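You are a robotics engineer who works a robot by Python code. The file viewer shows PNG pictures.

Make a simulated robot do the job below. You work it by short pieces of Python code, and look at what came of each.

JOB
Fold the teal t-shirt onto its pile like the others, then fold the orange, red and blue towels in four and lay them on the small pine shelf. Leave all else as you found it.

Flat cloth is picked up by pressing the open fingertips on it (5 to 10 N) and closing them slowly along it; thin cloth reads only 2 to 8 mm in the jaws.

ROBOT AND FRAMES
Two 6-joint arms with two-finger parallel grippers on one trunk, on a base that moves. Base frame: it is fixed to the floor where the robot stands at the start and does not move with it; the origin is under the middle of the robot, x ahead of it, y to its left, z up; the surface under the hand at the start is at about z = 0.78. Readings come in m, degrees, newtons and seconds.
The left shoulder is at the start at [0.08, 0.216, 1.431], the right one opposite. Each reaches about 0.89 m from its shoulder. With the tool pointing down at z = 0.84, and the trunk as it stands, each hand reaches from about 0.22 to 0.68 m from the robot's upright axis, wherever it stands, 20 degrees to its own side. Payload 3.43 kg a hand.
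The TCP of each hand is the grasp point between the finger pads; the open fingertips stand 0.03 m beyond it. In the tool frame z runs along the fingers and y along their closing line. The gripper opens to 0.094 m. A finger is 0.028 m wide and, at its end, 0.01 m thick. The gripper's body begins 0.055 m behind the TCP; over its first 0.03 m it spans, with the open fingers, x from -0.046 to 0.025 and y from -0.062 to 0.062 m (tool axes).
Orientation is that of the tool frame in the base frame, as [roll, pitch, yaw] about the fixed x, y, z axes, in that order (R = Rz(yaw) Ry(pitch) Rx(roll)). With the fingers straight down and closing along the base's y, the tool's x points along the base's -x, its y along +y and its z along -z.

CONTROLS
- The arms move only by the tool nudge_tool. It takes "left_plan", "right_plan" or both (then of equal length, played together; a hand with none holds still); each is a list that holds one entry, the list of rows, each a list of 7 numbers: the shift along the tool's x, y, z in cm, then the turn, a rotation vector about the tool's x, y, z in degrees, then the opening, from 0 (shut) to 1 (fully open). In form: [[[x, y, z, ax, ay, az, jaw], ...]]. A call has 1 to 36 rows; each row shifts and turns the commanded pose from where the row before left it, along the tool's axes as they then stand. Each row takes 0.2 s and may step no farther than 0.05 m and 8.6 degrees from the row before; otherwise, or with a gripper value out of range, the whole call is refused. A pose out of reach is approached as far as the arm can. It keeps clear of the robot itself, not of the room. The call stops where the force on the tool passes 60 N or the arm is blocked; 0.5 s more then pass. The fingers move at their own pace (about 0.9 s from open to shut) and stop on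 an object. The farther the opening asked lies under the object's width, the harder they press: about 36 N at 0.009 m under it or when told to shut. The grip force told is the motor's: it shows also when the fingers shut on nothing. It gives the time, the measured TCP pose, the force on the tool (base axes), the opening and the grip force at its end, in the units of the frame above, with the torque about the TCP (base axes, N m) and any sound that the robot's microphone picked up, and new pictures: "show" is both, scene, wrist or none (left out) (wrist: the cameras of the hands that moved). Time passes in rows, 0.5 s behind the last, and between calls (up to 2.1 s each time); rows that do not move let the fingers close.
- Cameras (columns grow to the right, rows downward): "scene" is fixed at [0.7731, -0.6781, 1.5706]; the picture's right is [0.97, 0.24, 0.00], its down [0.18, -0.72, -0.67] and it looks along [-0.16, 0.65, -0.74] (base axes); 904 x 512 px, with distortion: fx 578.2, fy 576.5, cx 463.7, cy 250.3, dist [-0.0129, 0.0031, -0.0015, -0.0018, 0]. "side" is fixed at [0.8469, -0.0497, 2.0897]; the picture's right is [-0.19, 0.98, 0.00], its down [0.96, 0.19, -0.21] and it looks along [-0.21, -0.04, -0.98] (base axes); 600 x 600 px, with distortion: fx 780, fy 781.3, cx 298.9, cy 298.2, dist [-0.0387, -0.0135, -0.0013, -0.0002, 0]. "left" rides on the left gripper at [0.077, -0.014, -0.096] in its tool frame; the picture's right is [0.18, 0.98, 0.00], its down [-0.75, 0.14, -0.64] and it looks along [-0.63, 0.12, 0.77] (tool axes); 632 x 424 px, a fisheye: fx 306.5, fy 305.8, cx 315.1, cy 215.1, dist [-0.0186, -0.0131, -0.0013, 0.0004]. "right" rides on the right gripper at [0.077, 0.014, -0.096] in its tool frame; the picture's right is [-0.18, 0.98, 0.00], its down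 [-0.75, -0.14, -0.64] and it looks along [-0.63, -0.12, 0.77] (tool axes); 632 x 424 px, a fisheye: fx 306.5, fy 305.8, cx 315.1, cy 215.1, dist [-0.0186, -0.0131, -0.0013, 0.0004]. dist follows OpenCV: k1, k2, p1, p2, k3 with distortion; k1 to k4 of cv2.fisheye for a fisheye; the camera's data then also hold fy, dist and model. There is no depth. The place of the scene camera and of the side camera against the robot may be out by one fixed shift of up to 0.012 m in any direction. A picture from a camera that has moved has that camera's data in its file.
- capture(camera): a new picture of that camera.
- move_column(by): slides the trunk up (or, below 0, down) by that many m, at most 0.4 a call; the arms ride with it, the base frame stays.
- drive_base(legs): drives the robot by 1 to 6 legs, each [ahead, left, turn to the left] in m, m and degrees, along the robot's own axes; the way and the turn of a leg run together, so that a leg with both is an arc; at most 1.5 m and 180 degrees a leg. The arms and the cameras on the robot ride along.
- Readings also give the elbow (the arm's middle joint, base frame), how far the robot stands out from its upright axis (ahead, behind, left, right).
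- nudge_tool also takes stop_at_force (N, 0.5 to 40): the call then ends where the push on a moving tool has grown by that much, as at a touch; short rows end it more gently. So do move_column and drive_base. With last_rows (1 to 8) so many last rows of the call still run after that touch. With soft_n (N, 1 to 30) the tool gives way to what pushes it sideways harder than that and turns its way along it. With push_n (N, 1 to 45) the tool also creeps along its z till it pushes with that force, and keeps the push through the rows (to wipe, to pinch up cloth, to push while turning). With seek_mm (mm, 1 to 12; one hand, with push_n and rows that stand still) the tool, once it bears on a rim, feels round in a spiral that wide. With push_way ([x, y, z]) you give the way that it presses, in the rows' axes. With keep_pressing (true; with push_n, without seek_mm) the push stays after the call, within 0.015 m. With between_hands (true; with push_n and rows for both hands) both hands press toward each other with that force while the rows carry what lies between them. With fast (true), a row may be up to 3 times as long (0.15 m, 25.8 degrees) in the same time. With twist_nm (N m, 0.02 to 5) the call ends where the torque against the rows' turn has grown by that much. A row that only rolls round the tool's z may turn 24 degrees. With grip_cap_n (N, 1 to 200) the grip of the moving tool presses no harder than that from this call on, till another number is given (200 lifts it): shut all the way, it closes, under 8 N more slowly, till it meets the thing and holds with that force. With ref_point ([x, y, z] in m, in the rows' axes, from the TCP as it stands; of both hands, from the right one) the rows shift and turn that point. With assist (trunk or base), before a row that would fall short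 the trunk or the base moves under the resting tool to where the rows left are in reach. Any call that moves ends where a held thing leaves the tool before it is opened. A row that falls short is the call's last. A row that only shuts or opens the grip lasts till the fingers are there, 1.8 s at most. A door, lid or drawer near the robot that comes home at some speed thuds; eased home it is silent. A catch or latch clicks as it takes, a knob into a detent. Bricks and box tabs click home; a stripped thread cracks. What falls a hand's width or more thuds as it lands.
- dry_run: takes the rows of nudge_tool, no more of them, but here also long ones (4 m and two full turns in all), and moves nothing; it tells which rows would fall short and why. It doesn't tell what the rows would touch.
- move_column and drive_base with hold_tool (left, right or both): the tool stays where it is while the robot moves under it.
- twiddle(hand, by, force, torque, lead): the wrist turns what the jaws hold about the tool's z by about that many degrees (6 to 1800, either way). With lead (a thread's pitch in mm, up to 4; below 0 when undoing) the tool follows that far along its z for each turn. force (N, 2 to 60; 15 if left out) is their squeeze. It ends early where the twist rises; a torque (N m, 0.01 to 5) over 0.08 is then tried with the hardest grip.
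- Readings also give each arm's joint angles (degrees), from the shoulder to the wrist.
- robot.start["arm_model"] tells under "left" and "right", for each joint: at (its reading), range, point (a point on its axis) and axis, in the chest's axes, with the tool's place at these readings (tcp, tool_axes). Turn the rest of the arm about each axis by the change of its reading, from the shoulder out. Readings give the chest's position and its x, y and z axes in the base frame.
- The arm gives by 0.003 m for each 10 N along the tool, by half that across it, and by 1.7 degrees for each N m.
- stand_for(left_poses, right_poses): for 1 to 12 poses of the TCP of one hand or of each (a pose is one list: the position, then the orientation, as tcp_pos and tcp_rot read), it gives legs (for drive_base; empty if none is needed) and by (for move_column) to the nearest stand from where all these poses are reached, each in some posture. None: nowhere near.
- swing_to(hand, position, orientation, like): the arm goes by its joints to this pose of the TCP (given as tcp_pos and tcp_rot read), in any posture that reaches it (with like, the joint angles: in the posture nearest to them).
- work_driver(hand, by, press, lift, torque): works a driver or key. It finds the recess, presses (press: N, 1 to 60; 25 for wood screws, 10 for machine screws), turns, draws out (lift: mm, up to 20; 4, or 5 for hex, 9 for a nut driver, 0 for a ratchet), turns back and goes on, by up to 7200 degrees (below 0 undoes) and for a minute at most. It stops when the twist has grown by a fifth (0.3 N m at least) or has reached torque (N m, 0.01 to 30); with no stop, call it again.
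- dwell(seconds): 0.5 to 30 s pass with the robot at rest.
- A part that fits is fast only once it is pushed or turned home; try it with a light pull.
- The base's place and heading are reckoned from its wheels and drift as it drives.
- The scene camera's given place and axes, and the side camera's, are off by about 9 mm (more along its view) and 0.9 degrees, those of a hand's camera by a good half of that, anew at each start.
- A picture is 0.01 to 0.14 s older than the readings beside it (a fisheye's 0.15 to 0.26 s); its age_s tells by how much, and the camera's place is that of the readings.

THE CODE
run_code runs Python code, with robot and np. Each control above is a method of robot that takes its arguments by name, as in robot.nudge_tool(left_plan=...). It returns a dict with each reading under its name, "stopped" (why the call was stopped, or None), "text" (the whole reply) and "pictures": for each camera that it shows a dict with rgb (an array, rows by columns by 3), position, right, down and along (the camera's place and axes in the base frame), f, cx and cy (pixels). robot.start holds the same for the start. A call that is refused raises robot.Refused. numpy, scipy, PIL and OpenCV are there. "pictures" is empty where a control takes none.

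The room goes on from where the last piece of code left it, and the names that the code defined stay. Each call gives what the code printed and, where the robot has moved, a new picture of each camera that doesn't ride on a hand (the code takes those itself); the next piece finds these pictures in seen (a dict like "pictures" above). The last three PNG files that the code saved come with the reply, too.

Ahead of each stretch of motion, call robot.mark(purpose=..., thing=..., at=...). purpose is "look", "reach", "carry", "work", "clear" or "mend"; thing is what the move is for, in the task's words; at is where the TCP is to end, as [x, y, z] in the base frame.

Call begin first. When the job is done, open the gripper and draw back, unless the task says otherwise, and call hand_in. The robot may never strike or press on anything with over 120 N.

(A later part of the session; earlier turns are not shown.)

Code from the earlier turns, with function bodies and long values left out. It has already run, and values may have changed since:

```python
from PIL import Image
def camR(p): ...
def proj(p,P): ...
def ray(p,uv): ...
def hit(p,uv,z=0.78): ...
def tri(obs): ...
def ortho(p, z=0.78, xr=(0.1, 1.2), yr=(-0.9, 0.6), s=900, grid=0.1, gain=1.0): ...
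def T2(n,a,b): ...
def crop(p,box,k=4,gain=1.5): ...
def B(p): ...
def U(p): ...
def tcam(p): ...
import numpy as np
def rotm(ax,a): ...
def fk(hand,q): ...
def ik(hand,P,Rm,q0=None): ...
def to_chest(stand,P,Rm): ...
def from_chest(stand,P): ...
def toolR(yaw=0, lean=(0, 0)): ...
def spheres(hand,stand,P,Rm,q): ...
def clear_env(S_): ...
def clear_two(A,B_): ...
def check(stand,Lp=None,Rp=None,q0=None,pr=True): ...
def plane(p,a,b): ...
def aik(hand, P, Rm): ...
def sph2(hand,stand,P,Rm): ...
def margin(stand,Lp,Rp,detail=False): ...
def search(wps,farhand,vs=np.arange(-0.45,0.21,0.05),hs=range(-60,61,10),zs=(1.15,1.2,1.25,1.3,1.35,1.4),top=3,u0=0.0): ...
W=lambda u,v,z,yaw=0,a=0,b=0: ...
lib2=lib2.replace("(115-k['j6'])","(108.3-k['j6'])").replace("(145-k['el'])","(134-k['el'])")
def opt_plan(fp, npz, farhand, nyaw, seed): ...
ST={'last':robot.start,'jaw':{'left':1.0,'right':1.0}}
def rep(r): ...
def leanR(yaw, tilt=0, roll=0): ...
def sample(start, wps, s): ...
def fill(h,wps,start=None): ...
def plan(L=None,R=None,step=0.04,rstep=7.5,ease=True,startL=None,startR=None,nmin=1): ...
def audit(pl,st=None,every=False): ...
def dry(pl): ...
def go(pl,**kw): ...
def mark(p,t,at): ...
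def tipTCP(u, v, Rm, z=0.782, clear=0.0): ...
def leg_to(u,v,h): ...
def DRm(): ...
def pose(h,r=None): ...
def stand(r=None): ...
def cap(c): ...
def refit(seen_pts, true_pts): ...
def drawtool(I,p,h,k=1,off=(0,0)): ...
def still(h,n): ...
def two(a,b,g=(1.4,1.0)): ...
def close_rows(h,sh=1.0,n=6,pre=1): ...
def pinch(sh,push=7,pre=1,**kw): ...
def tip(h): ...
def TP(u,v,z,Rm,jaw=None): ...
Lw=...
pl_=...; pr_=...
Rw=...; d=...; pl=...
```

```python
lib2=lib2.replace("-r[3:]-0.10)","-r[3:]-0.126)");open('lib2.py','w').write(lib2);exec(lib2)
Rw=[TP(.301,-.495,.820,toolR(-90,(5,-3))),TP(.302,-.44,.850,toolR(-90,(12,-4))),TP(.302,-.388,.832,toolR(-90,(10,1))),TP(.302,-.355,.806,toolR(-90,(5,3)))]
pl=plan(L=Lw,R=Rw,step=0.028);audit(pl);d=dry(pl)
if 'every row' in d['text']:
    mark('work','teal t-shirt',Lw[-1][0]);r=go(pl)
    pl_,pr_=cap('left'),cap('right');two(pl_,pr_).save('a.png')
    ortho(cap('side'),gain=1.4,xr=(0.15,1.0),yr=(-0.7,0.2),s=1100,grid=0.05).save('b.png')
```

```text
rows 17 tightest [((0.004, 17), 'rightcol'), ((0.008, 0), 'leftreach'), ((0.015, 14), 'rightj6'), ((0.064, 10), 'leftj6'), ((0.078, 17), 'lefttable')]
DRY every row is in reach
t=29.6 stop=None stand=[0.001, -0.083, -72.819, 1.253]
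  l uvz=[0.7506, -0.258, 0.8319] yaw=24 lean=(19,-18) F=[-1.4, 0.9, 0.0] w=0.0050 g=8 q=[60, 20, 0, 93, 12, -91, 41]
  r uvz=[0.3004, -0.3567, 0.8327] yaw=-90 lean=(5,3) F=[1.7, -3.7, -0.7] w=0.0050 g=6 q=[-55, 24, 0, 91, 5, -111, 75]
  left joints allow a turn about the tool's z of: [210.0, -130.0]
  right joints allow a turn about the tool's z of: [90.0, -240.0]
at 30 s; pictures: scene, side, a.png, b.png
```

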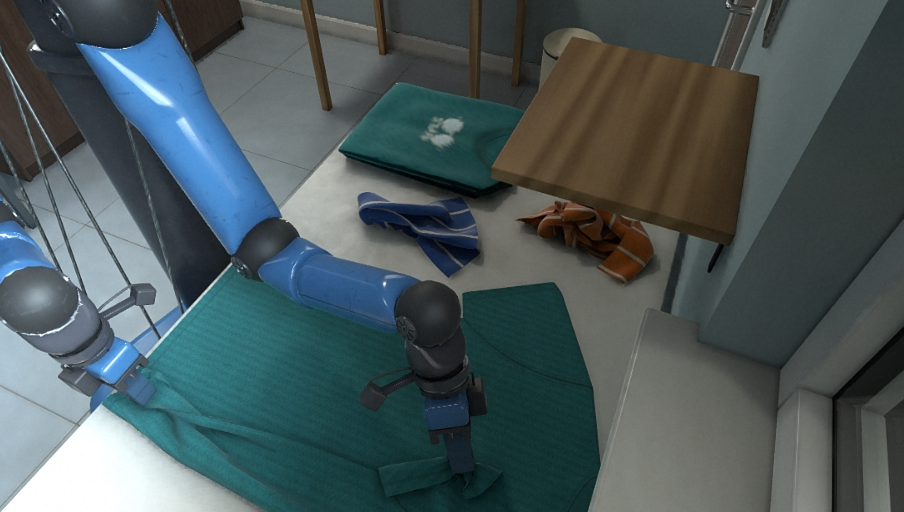

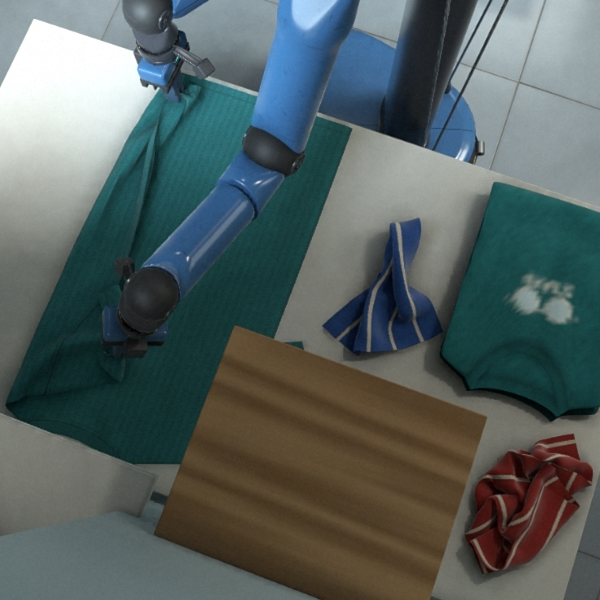

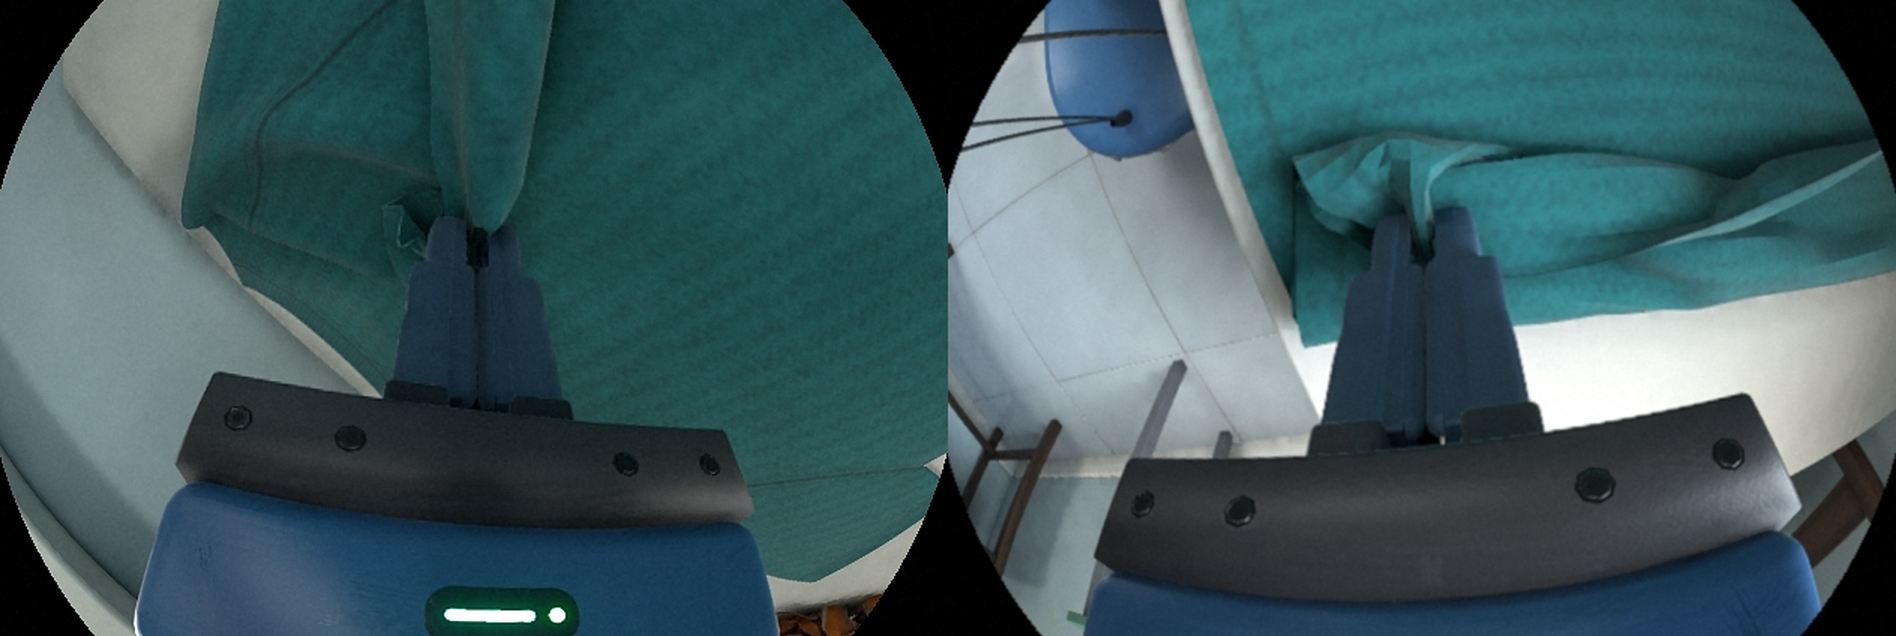

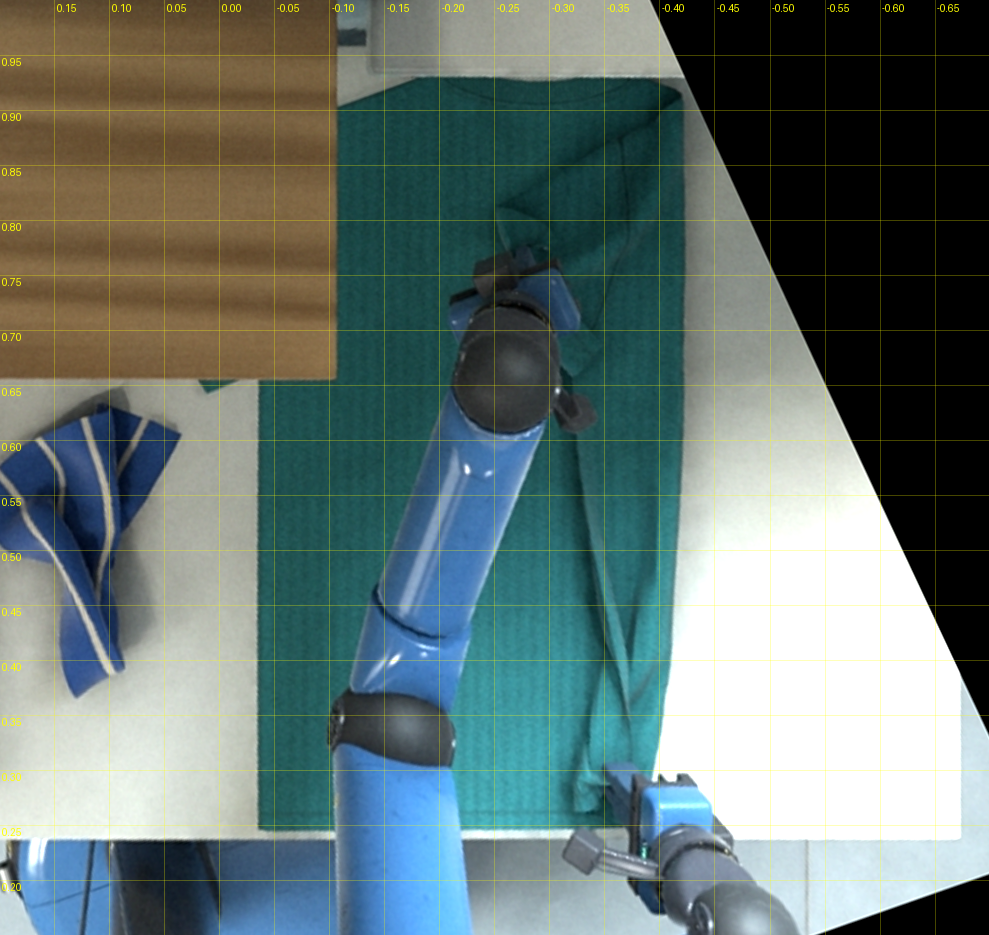

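```python
PL,ML=pose('left');PR,MR=pose('right')
RLg=leanR(0,30);RRg=leanR(0,4)
Lw=[(PL+0.018*ML[:,1]+[0,0,0.003],ML,0.04),(PL+0.035*ML[:,1]-0.035*ML[:,2],ML,0.04),TP(.80,-.30,.872,toolR(12,(25,-8)),0.038),TP(.85,-.405,.85,RLg,0.036)]
Rw=[(PR+[-0.012,0,0.002],MR,0.04),(PR+[-0.010,-0.003,0.035],toolR(-90,(10,2)),0.04),TP(.296,-.385,.856,toolR(-50,(11,0)),0.038),TP(.292,-.392,.835,leanR(0,8),0.036)]
pl=plan(L=Lw,R=Rw,step=0.035,rstep=8.3);audit(pl);d=dry(pl)
if 'every row' in d['text']:
    mark('reach','teal t-shirt',Lw[-1][0]);r=go(pl)
    pl_,pr_=cap('left'),cap('right');two(pl_,pr_).save('a.png')
    ortho(cap('side'),gain=1.4,xr=(0.15,1.0),yr=(-0.7,0.2),s=1100,grid=0.05).save('b.png')
    A=ortho(pl_,z=0.785,gain=1.6,xr=(0.72,1.0),yr=(-0.55,-0.27),s=3000,grid=0.02);B_=ortho(pr_,z=0.785,gain=1.0,xr=(0.2,0.48),yr=(-0.53,-0.25),s=3000,grid=0.02)
    Image.fromarray(np.hstack([np.array(A)[:830],np.array(B_)[:830]])).save('c.png')
```

```text
rows 16 tightest [((0.001, 7), 'rightj6'), ((0.004, 0), 'rightcol'), ((0.06, 16), 'leftreach'), ((0.07, 5), 'leftj6'), ((0.071, 2), 'lefttable')]
DRY every row is in reach
t=33.6 stop=None stand=[0.001, -0.083, -72.813, 1.253]
  l uvz=[0.8345, -0.4057, 0.8762] yaw=0 lean=(30,-0) F=[-0.9, 0.2, -0.7] w=0.0370 g=0 q=[41, 42, 0, 62, -15, -78, 31]
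  r uvz=[0.2879, -0.3925, 0.8646] yaw=0 lean=(8,0) F=[1.4, -1.5, 0.1] w=0.0369 g=0 q=[-52, 24, 0, 97, 3, -114, -20]
  left joints allow a turn about the tool's z of: [200.0, -140.0]
  right joints allow a turn about the tool's z of: [190.0, -150.0]
at 34 s; pictures: scene, side, a.png, b.png, c.png
```

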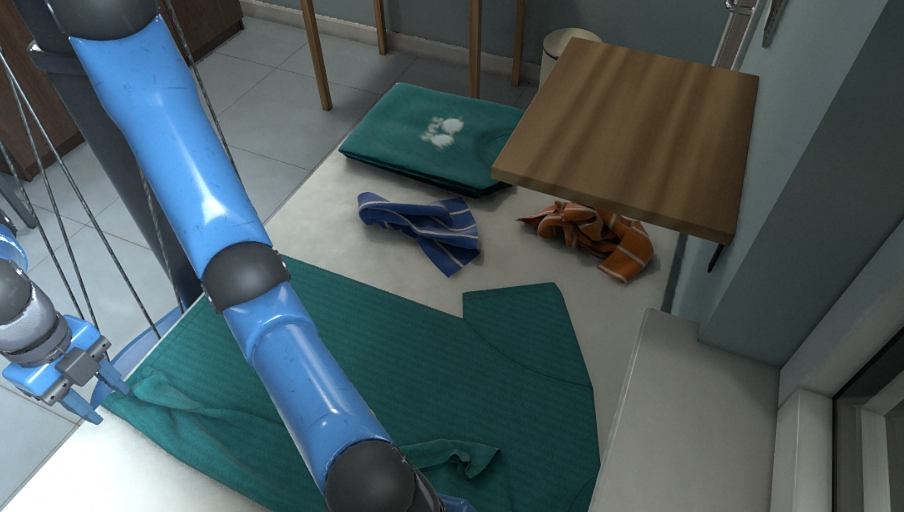

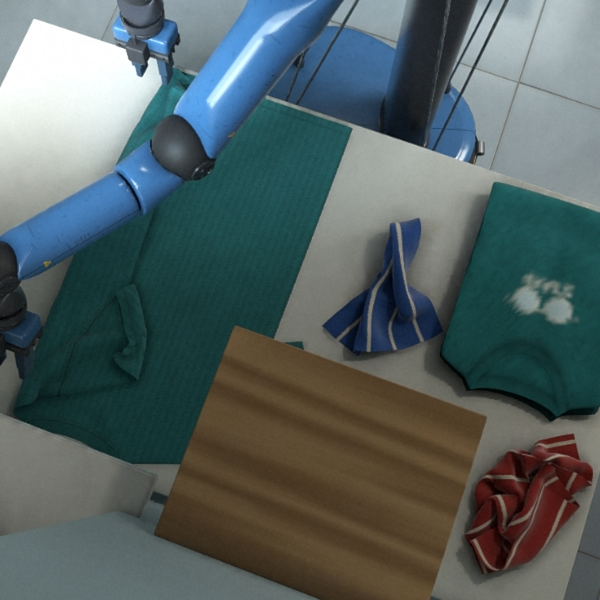

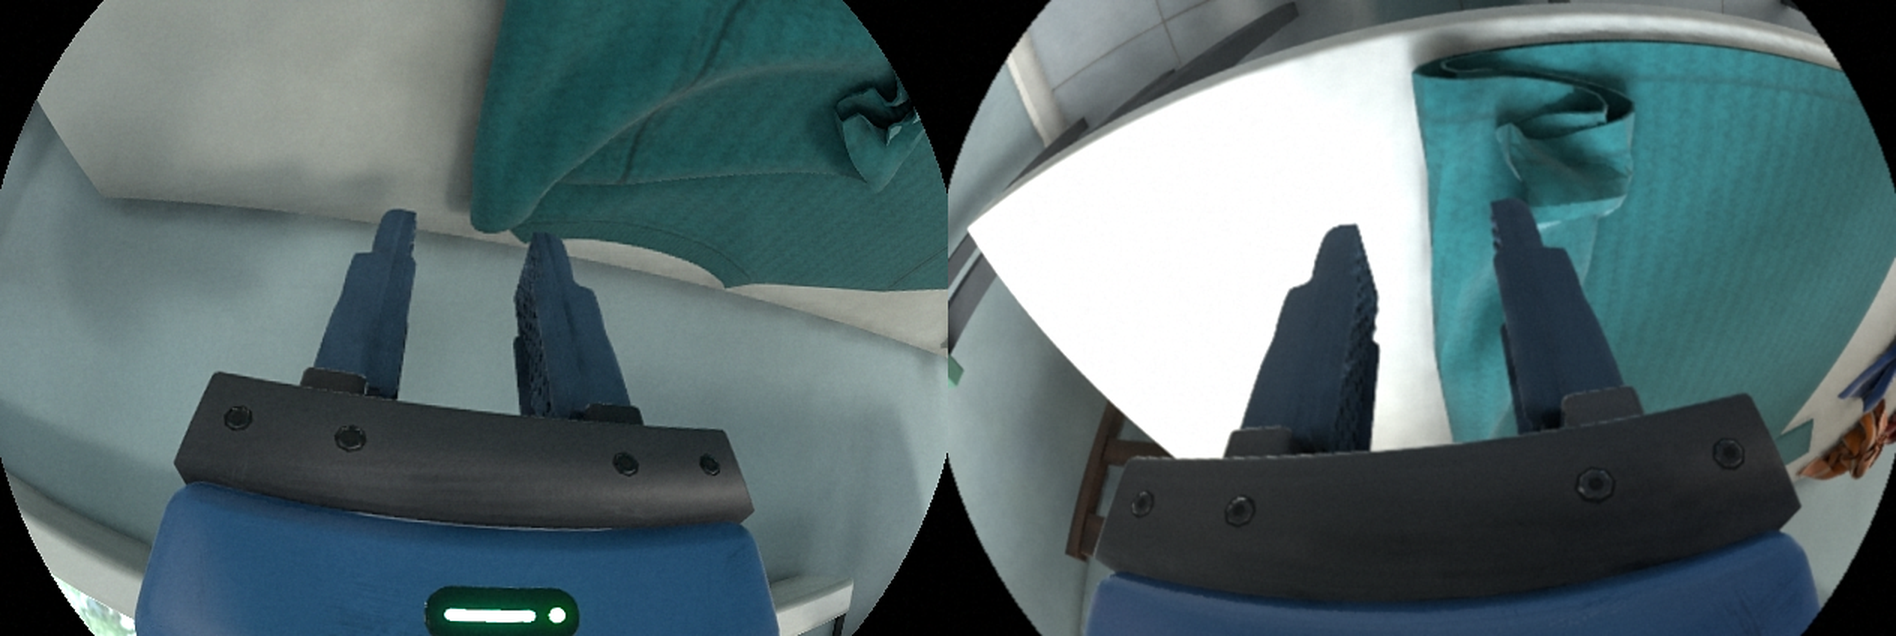

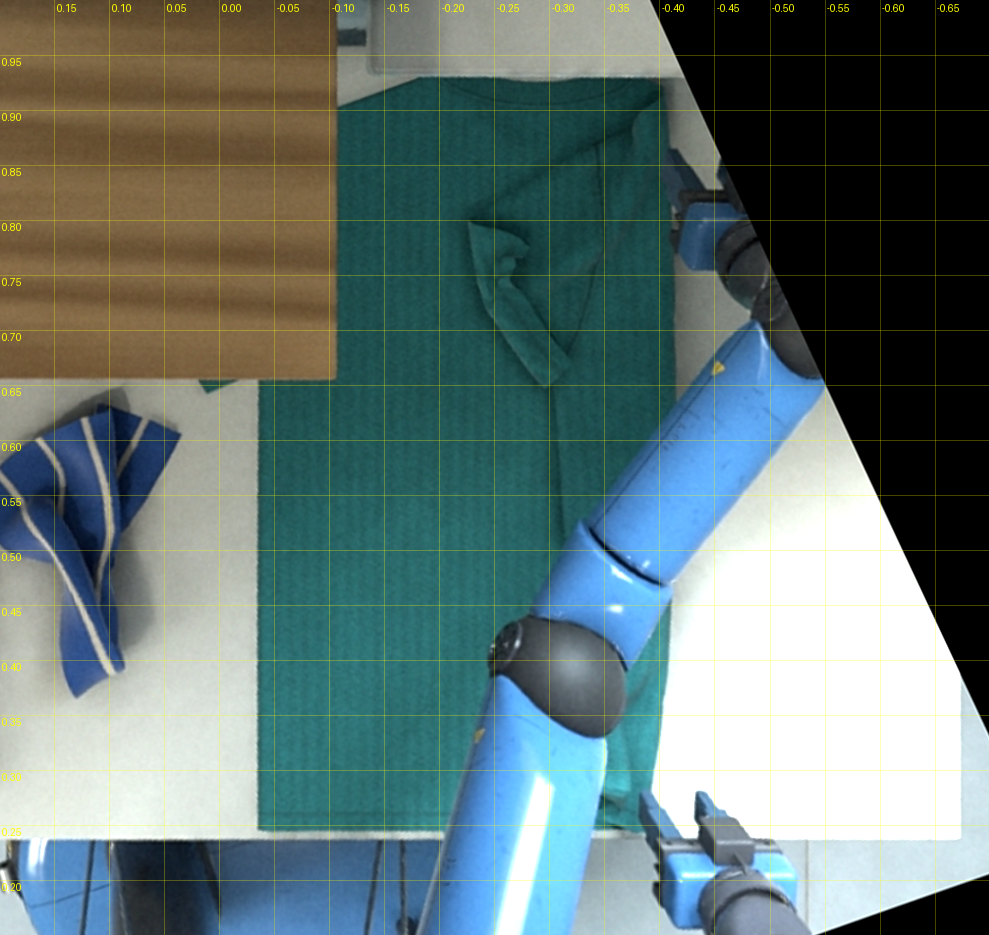

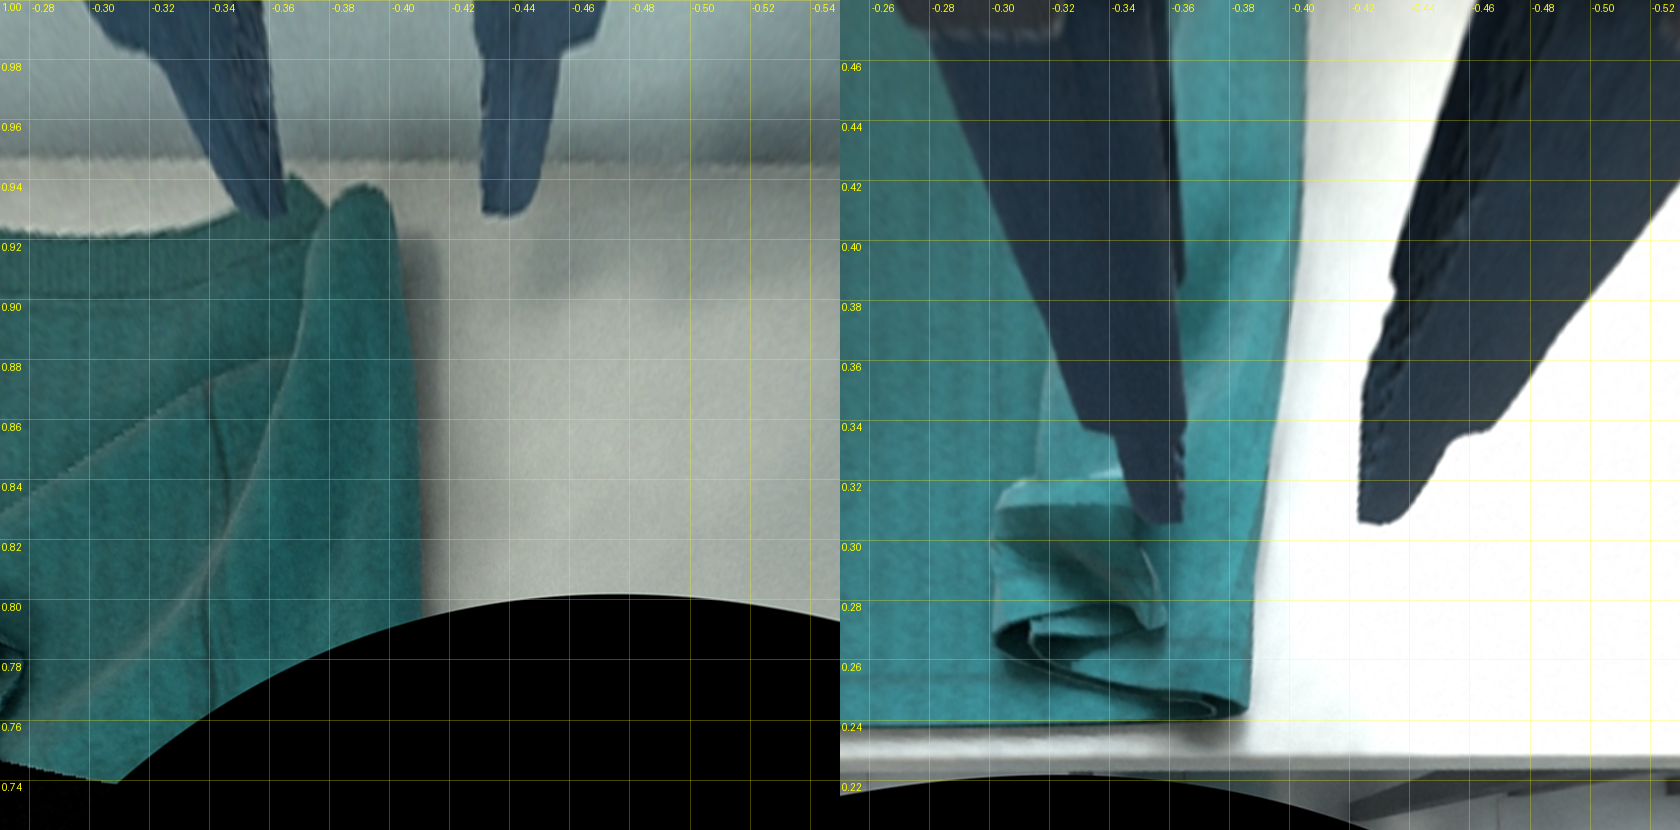

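```python
RLg=leanR(0,29,3);RRg=leanR(0,3,4)
PLg=tipTCP(0.862,-0.397,RLg,clear=0.008);PRg=tipTCP(0.293,-0.381,RRg,clear=0.008)
pl=plan(L=[(PLg+[-0.003,0,0.025],RLg,0.038),(PLg,RLg,0.038)],R=[(PRg+[0,0,0.02],leanR(0,5,3),0.033),(PRg,RRg,0.033)],step=0.03);audit(pl);d=dry(pl)
if 'every row' in d['text']:
    mark('reach','teal t-shirt',PLg);r=go(pl)
    if not r['stopped']:
        mark('work','teal t-shirt',PLg)
        r=pinch({'left':0.0,'right':0.0},pre=5)
    pl_,pr_=cap('left'),cap('right');two(pl_,pr_).save('a.png')
```

```text
rows 4 tightest [((0.006, 0), 'rightj6'), ((0.011, 1), 'rightcol'), ((0.027, 4), 'leftreach')]
DRY every row is in reach
t=34.8 stop=None stand=[0.001, -0.083, -72.813, 1.253]
  l uvz=[0.8479, -0.3976, 0.8222] yaw=1 lean=(29,3) F=[-1.4, 0.7, 0.1] w=0.0370 g=0 q=[42, 46, 0, 46, -18, -69, 35]
  r uvz=[0.2918, -0.383, 0.8203] yaw=0 lean=(3,4) F=[0.9, -1.4, 1.0] w=0.0329 g=0 q=[-52, 25, 0, 87, 5, -110, -19]
  left joints allow a turn about the tool's z of: [200.0, -130.0]
  right joints allow a turn about the tool's z of: [190.0, -150.0]
t=42.7 stop=None stand=[-0.001, -0.082, -72.813, 1.253]
  l uvz=[0.8536, -0.3974, 0.8155] yaw=2 lean=(29,3) F=[-0.9, 0.1, 7.5] w=0.0060 g=7 q=[42, 48, 0, 40, -19, -66, 36]
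  r uvz=[0.2916, -0.3817, 0.8151] yaw=0 lean=(3,4) F=[2.4, -0.5, 6.9] w=0.0069 g=4 q=[-52, 24, 0, 87, 5, -109, -19]
  left_mean force: [-1.57, 0.95, 5.4]
  right_mean force: [1.19, -0.78, 6.18]
  left joints allow a turn about the tool's z of: [200.0, -130.0]
  right joints allow a turn about the tool's z of: [190.0, -150.0]
at 43 s; pictures: scene, side, a.png
```

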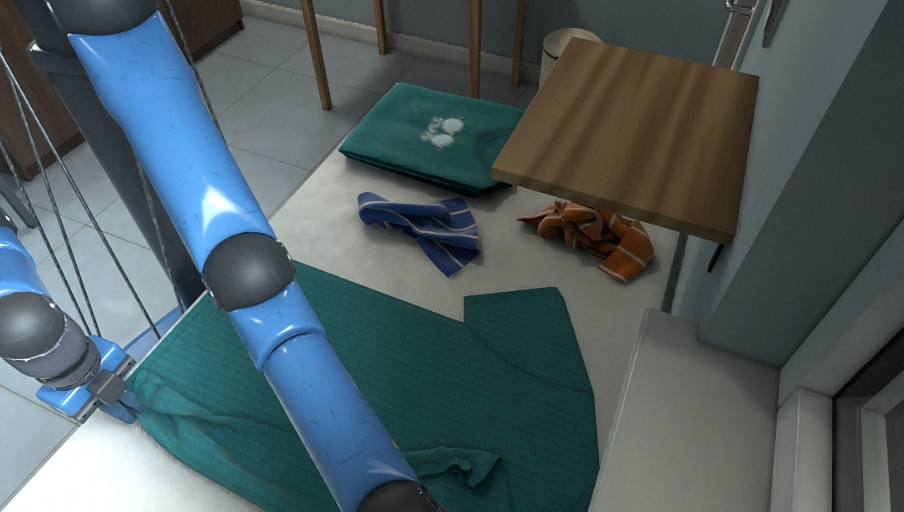

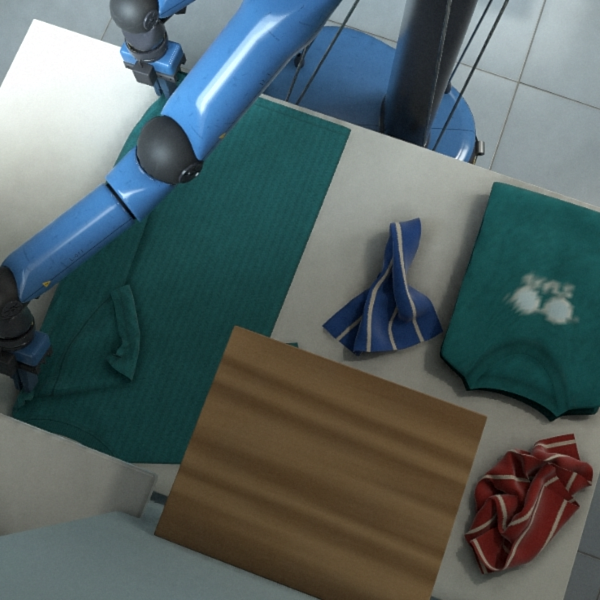

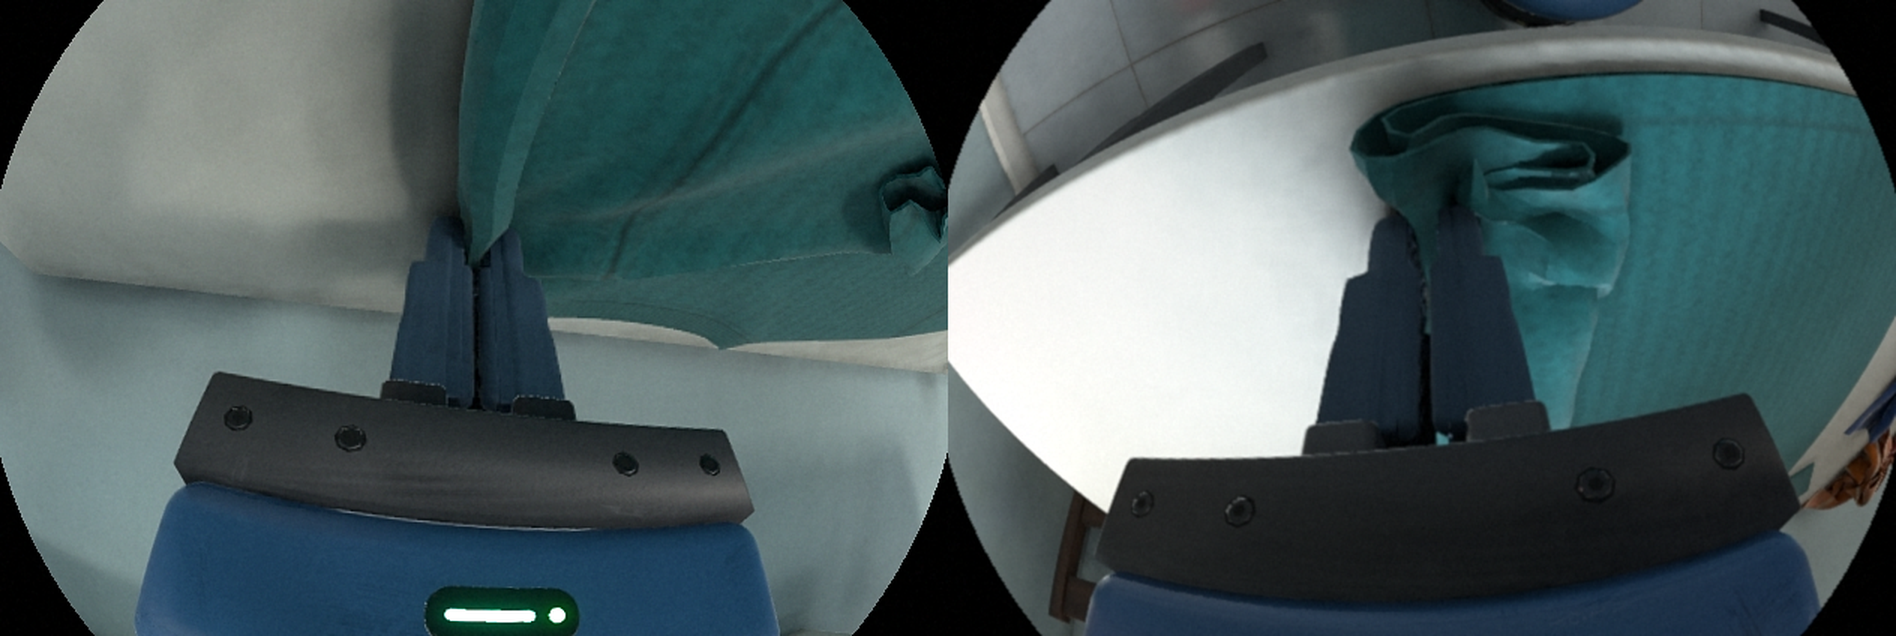

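```python
print(tip('left'),tip('right'))
Lw=[TP(.864,-.415,.845,toolR(1,(31,-2))),TP(.854,-.48,.94,toolR(0,(35,-12))),TP(.848,-.565,1.012,toolR(0,(38,-24)))]
Rw=[TP(.290,-.399,.843,toolR(0,(10,-4))),TP(.280,-.464,.938,toolR(0,(18,-15))),TP(.274,-.549,1.010,toolR(0,(22,-24)))]
pl=plan(L=Lw,R=Rw,step=0.028);audit(pl);d=dry(pl)
if 'every row' in d['text']:
    mark('work','teal t-shirt',Lw[-1][0]);r=go(pl)
    pl_,pr_=cap('left'),cap('right');two(pl_,pr_).save('a.png')
    ortho(cap('side'),gain=1.4,xr=(0.15,1.0),yr=(-0.7,0.2),s=1100,grid=0.05).save('b.png')
```

```text
[ 0.86814691 -0.39583029  0.78929737] [ 0.29334464 -0.37966004  0.78522215]
rows 12 tightest [((-0.002, 8), 'rightj6'), ((0.01, 1), 'rightcol'), ((0.017, 0), 'leftreach')]
DRY every row is in reach
t=45.7 stop=None stand=[0.001, -0.083, -72.813, 1.253]
  l uvz=[0.8309, -0.5537, 1.0274] yaw=-8 lean=(40,-28) F=[-0.6, 0.7, -0.6] w=0.0035 g=36 q=[34, 53, 0, 64, -4, -72, 38]
  r uvz=[0.2656, -0.538, 1.0306] yaw=-5 lean=(23,-25) F=[1.6, 1.8, -2.3] w=0.0034 g=36 q=[-41, 32, 0, 112, -9, -113, -38]
  left joints allow a turn about the tool's z of: [210.0, -130.0]
  right joints allow a turn about the tool's z of: [210.0, -130.0]
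at 46 s; pictures: scene, side, a.png, b.png
```

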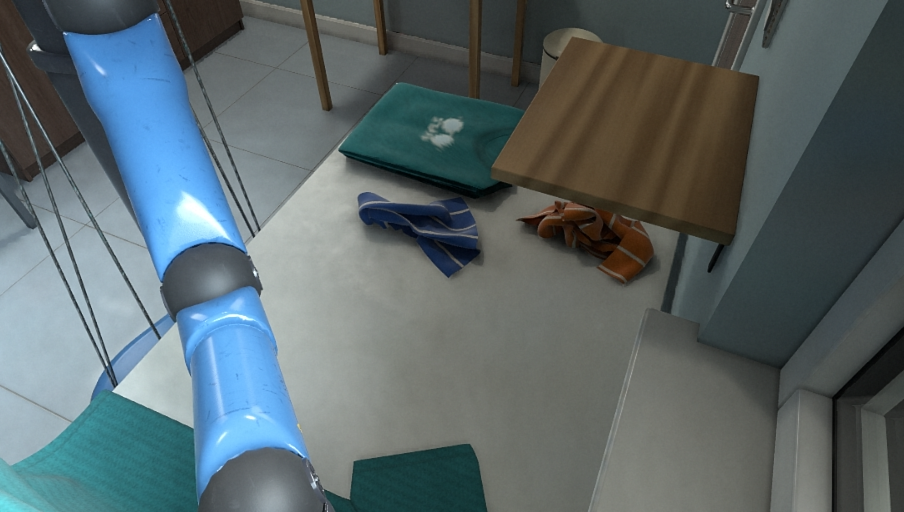

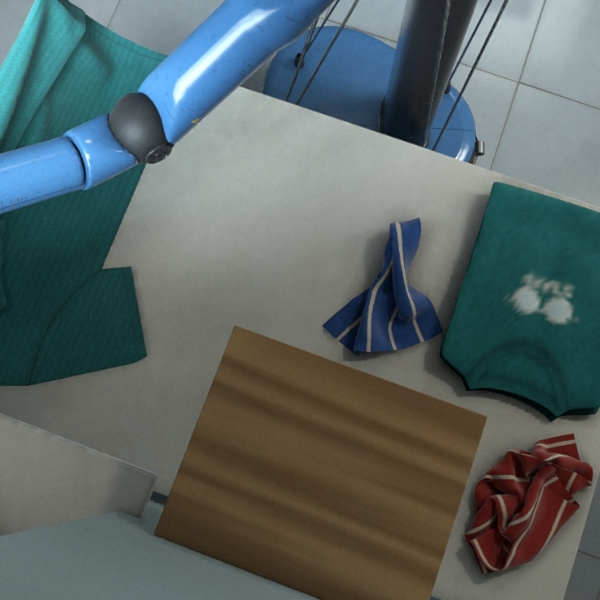

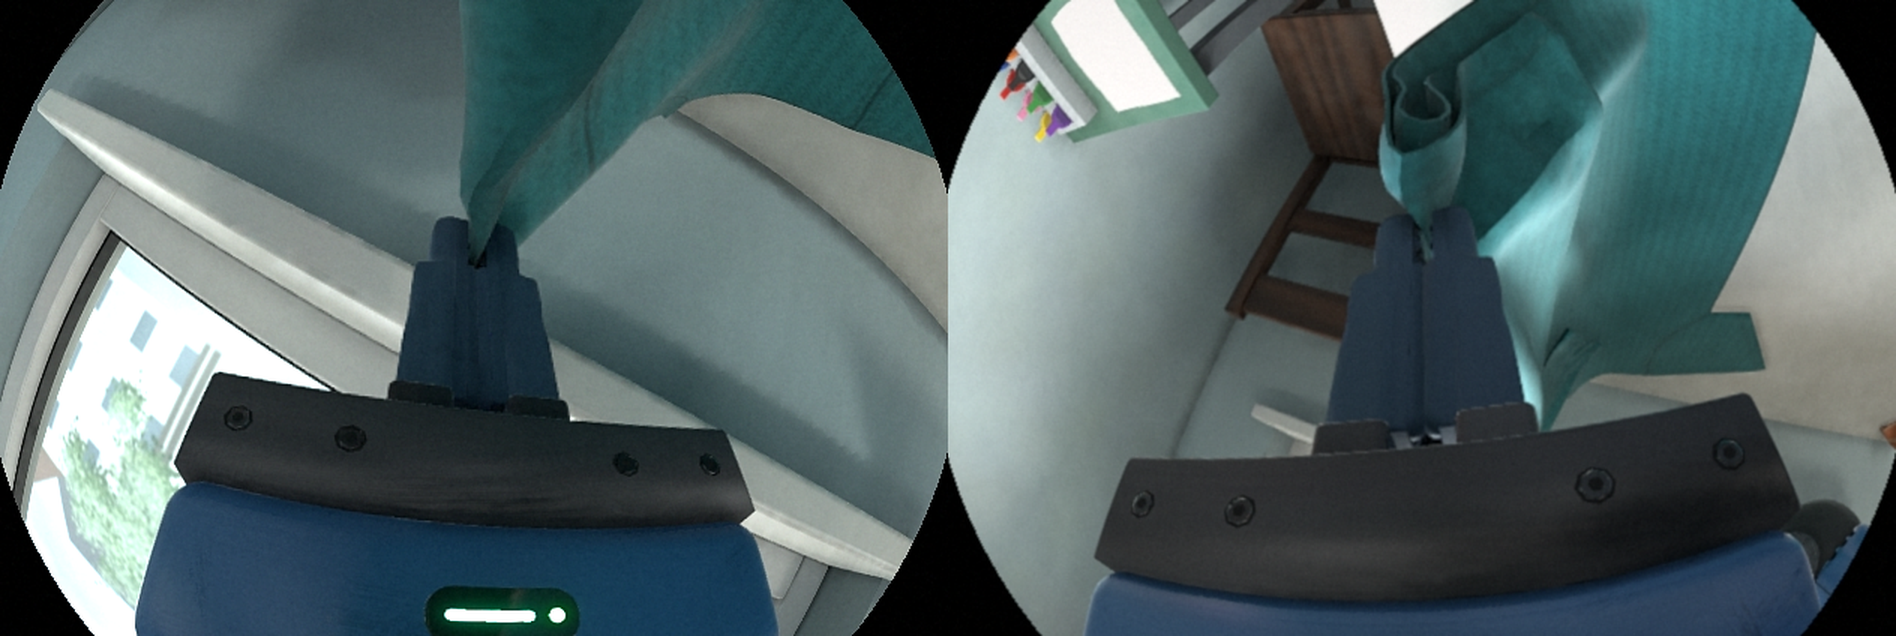

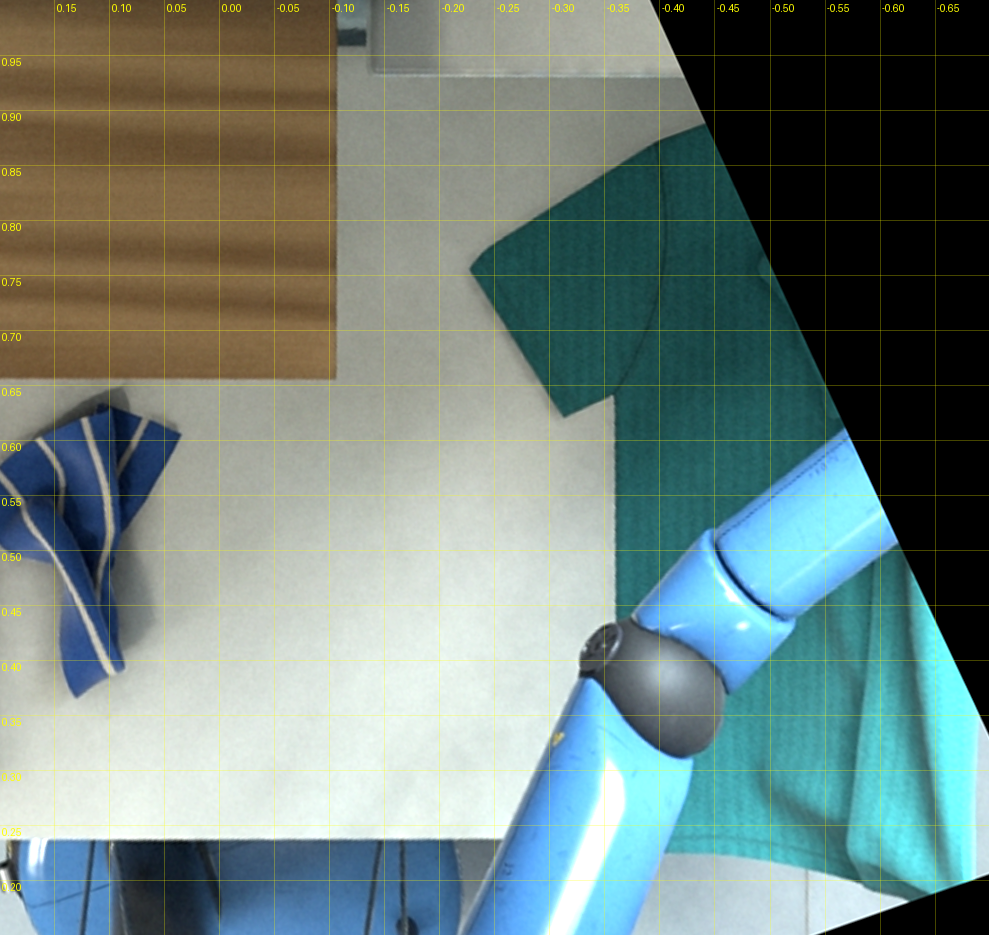

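```python
Cn=cap('scene');print('hem corner by scene',hit(Cn,(105,391)).round(3),'(scene reads u -0.02, v +0.002)','pit',hit(Cn,(350,500)).round(3))
st2=(0.001,0.075,stand()[2],1.253)
for a,b in ((TP(.848,-.33,.945,toolR(0,(33,-25))),TP(.274,-.335,.935,toolR(0,(19,-16)))),(TP(.848,-.26,.87,toolR(0,(27,-32))),TP(.274,-.275,.865,toolR(0,(12,-8)))),(TP(.848,-.212,.808,toolR(0,(22,-38))),TP(.274,-.232,.808,toolR(0,(3,-3))))):
    print(margin(st2,a[:2],b[:2],True));check(st2,a[:2],b[:2])
mark('work','teal t-shirt',pose('left')[0]+[0,0.158,0])
r=rep(robot.drive_base(legs=[leg_to(*st2[:3])]))
pl_,pr_=cap('left'),cap('right');two(pl_,pr_).save('a.png')
ortho(cap('side'),gain=1.4,xr=(0.15,1.0),yr=(-0.7,0.2),s=1100,grid=0.05).save('b.png')
print(tip('left'),tip('right'))
```

```text
hem corner by scene [ 0.205 -0.37   0.78 ] (scene reads u -0.02, v +0.002) pit [ 0.627 -0.367  0.78 ]
[(0.01, 'rightj6'), (0.026, 'rightcol'), (0.077, 'leftsill')]
l q[42, 43, 73, 4, -75, 32] e0.0 (0.068, 'sill/finger') | r q[-44, 25, 112, -5, -112, -32] e0.0 (0.212, 'table/body') (0.186, 'upper/body')
[(0.008, 'rightj6'), (0.017, 'rightcol'), (0.048, 'leftshelf')]
l q[51, 36, 73, 20, -71, 21] e0.0 (0.052, 'shelf/wrist') | r q[-49, 22, 105, -3, -113, -25] e0.0 (0.152, 'table/body') (0.177, 'upper/body')
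[(0.007, 'rightj6'), (0.009, 'rightcol'), (0.053, 'lefttable')]
l q[59, 34, 64, 33, -67, 9] e0.0 (0.053, 'table/body') | r q[-54, 22, 95, -2, -113, -20] e0.0 (0.1, 'table/body') (0.163, 'upper/wrist')
t=48.3 stop=None stand=[0.001, 0.077, -72.738, 1.253]
  l uvz=[0.8319, -0.3913, 1.0273] yaw=-8 lean=(40,-28) F=[-1.8, 1.5, -2.2] w=0.0035 g=36 q=[34, 53, 0, 64, -4, -72, 38]
  r uvz=[0.2667, -0.3765, 1.0305] yaw=-5 lean=(23,-25) F=[1.7, -0.5, -2.7] w=0.0034 g=36 q=[-41, 32, 0, 112, -9, -113, -38]
[ 0.84978845 -0.40267088  1.00603463] [ 0.27744494 -0.38845969  1.00516206]
at 50 s; pictures: scene, side, a.png, b.png
```

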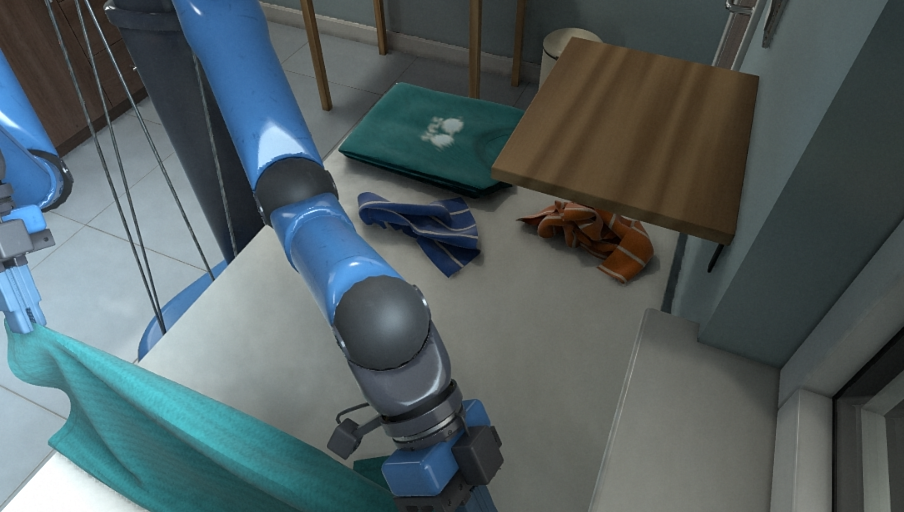

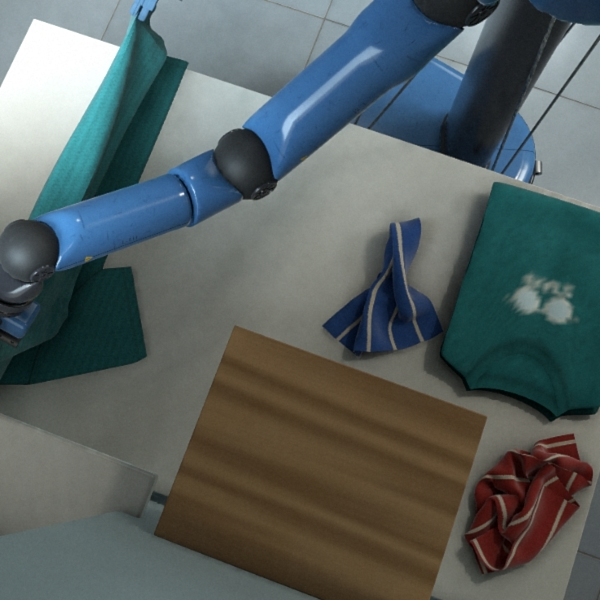

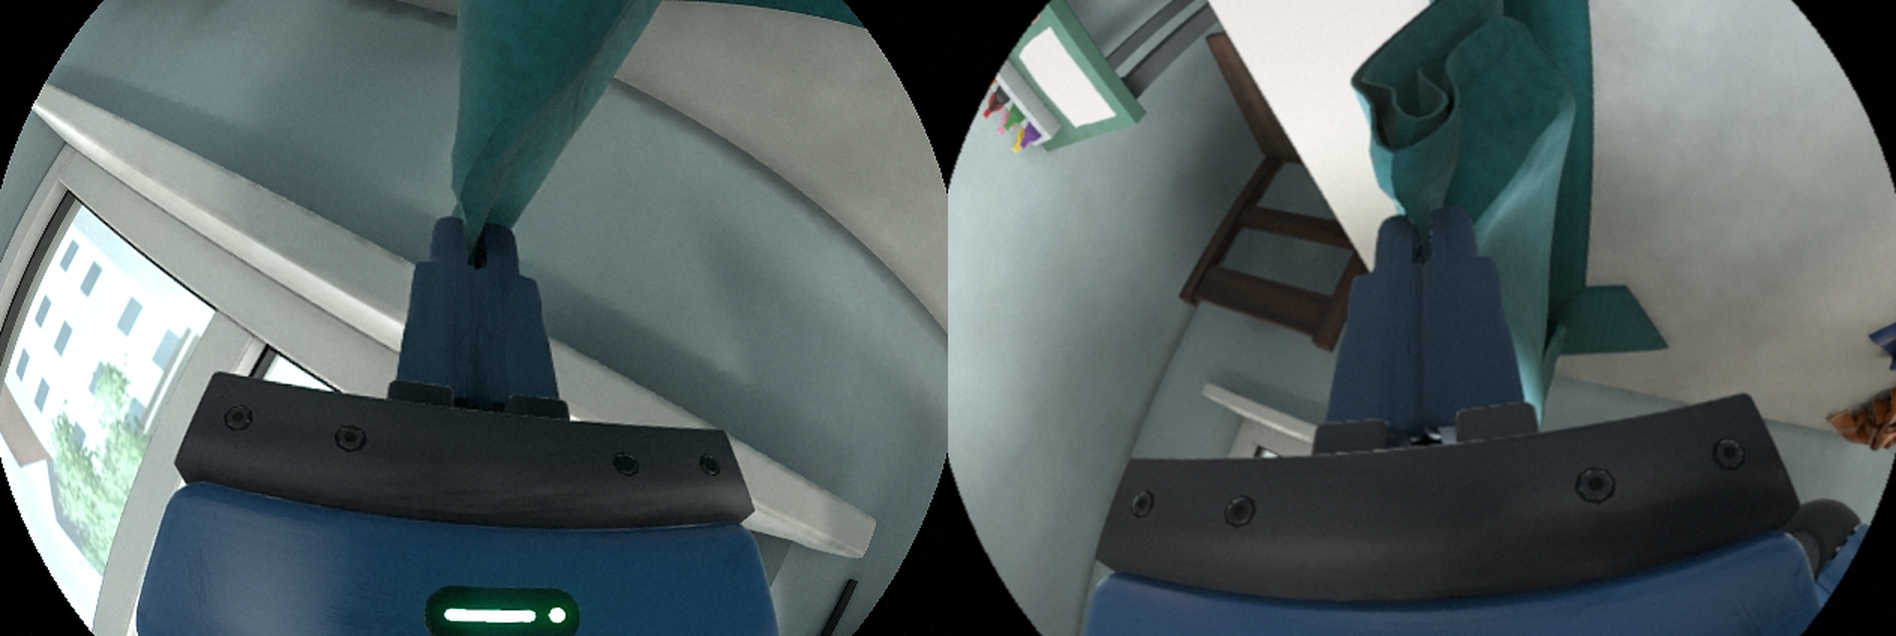

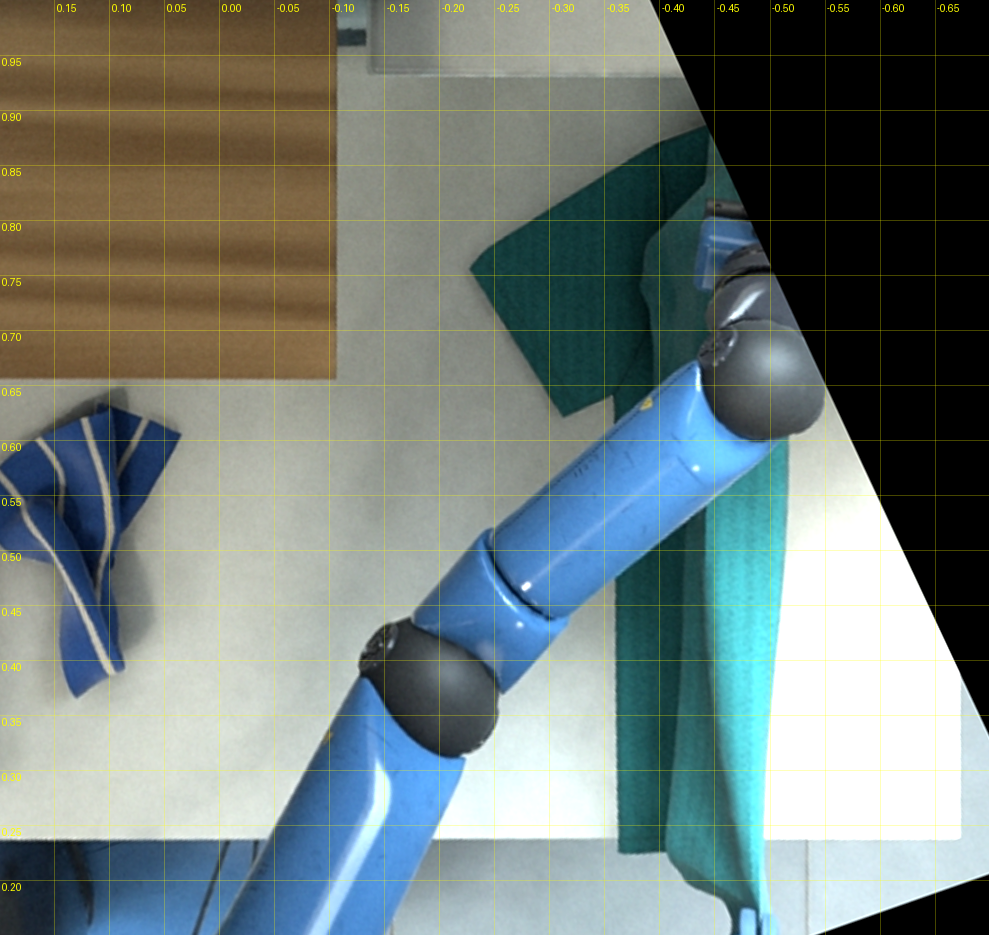

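```python
Lw=[TP(.849,-.335,.94,toolR(0,(33,-26))),TP(.849,-.265,.868,toolR(2,(27,-33))),TP(.849,-.214,.811,toolR(4,(22,-39)))]
Rw=[TP(.277,-.335,.935,toolR(0,(19,-16))),TP(.277,-.274,.865,toolR(0,(12,-9))),TP(.277,-.228,.807,toolR(0,(3,-6)))]
pl=plan(L=Lw,R=Rw,step=0.026);audit(pl);d=dry(pl)
if 'every row' in d['text']:
    mark('work','teal t-shirt',Lw[-1][0]);r=go(pl)
    pl_,pr_=cap('left'),cap('right');two(pl_,pr_).save('a.png')
    ortho(cap('side'),z=0.79,gain=1.4,xr=(0.15,1.0),yr=(-0.7,0.2),s=1100,grid=0.05).save('b.png')
```

```text
rows 13 tightest [((0.005, 13), 'rightcol'), ((0.008, 0), 'rightj6'), ((0.052, 9), 'leftshelf'), ((0.053, 13), 'lefttable'), ((0.066, 0), 'leftreach')]
DRY every row is in reach
t=53.8 stop=None stand=[0.001, 0.077, -72.755, 1.253]
  l uvz=[0.8385, -0.1954, 0.8332] yaw=-4 lean=(26,-41) F=[-2.0, 1.0, -1.7] w=0.0035 g=36 q=[59, 34, 0, 64, 33, -67, 14]
  r uvz=[0.2754, -0.2255, 0.8372] yaw=-0 lean=(3,-6) F=[1.4, -1.1, -0.7] w=0.0034 g=36 q=[-55, 21, 0, 96, -5, -112, -20]
  left joints allow a turn about the tool's z of: [180.0, -150.0]
  right joints allow a turn about the tool's z of: [190.0, -150.0]
at 54 s; pictures: scene, side, a.png, b.png
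```

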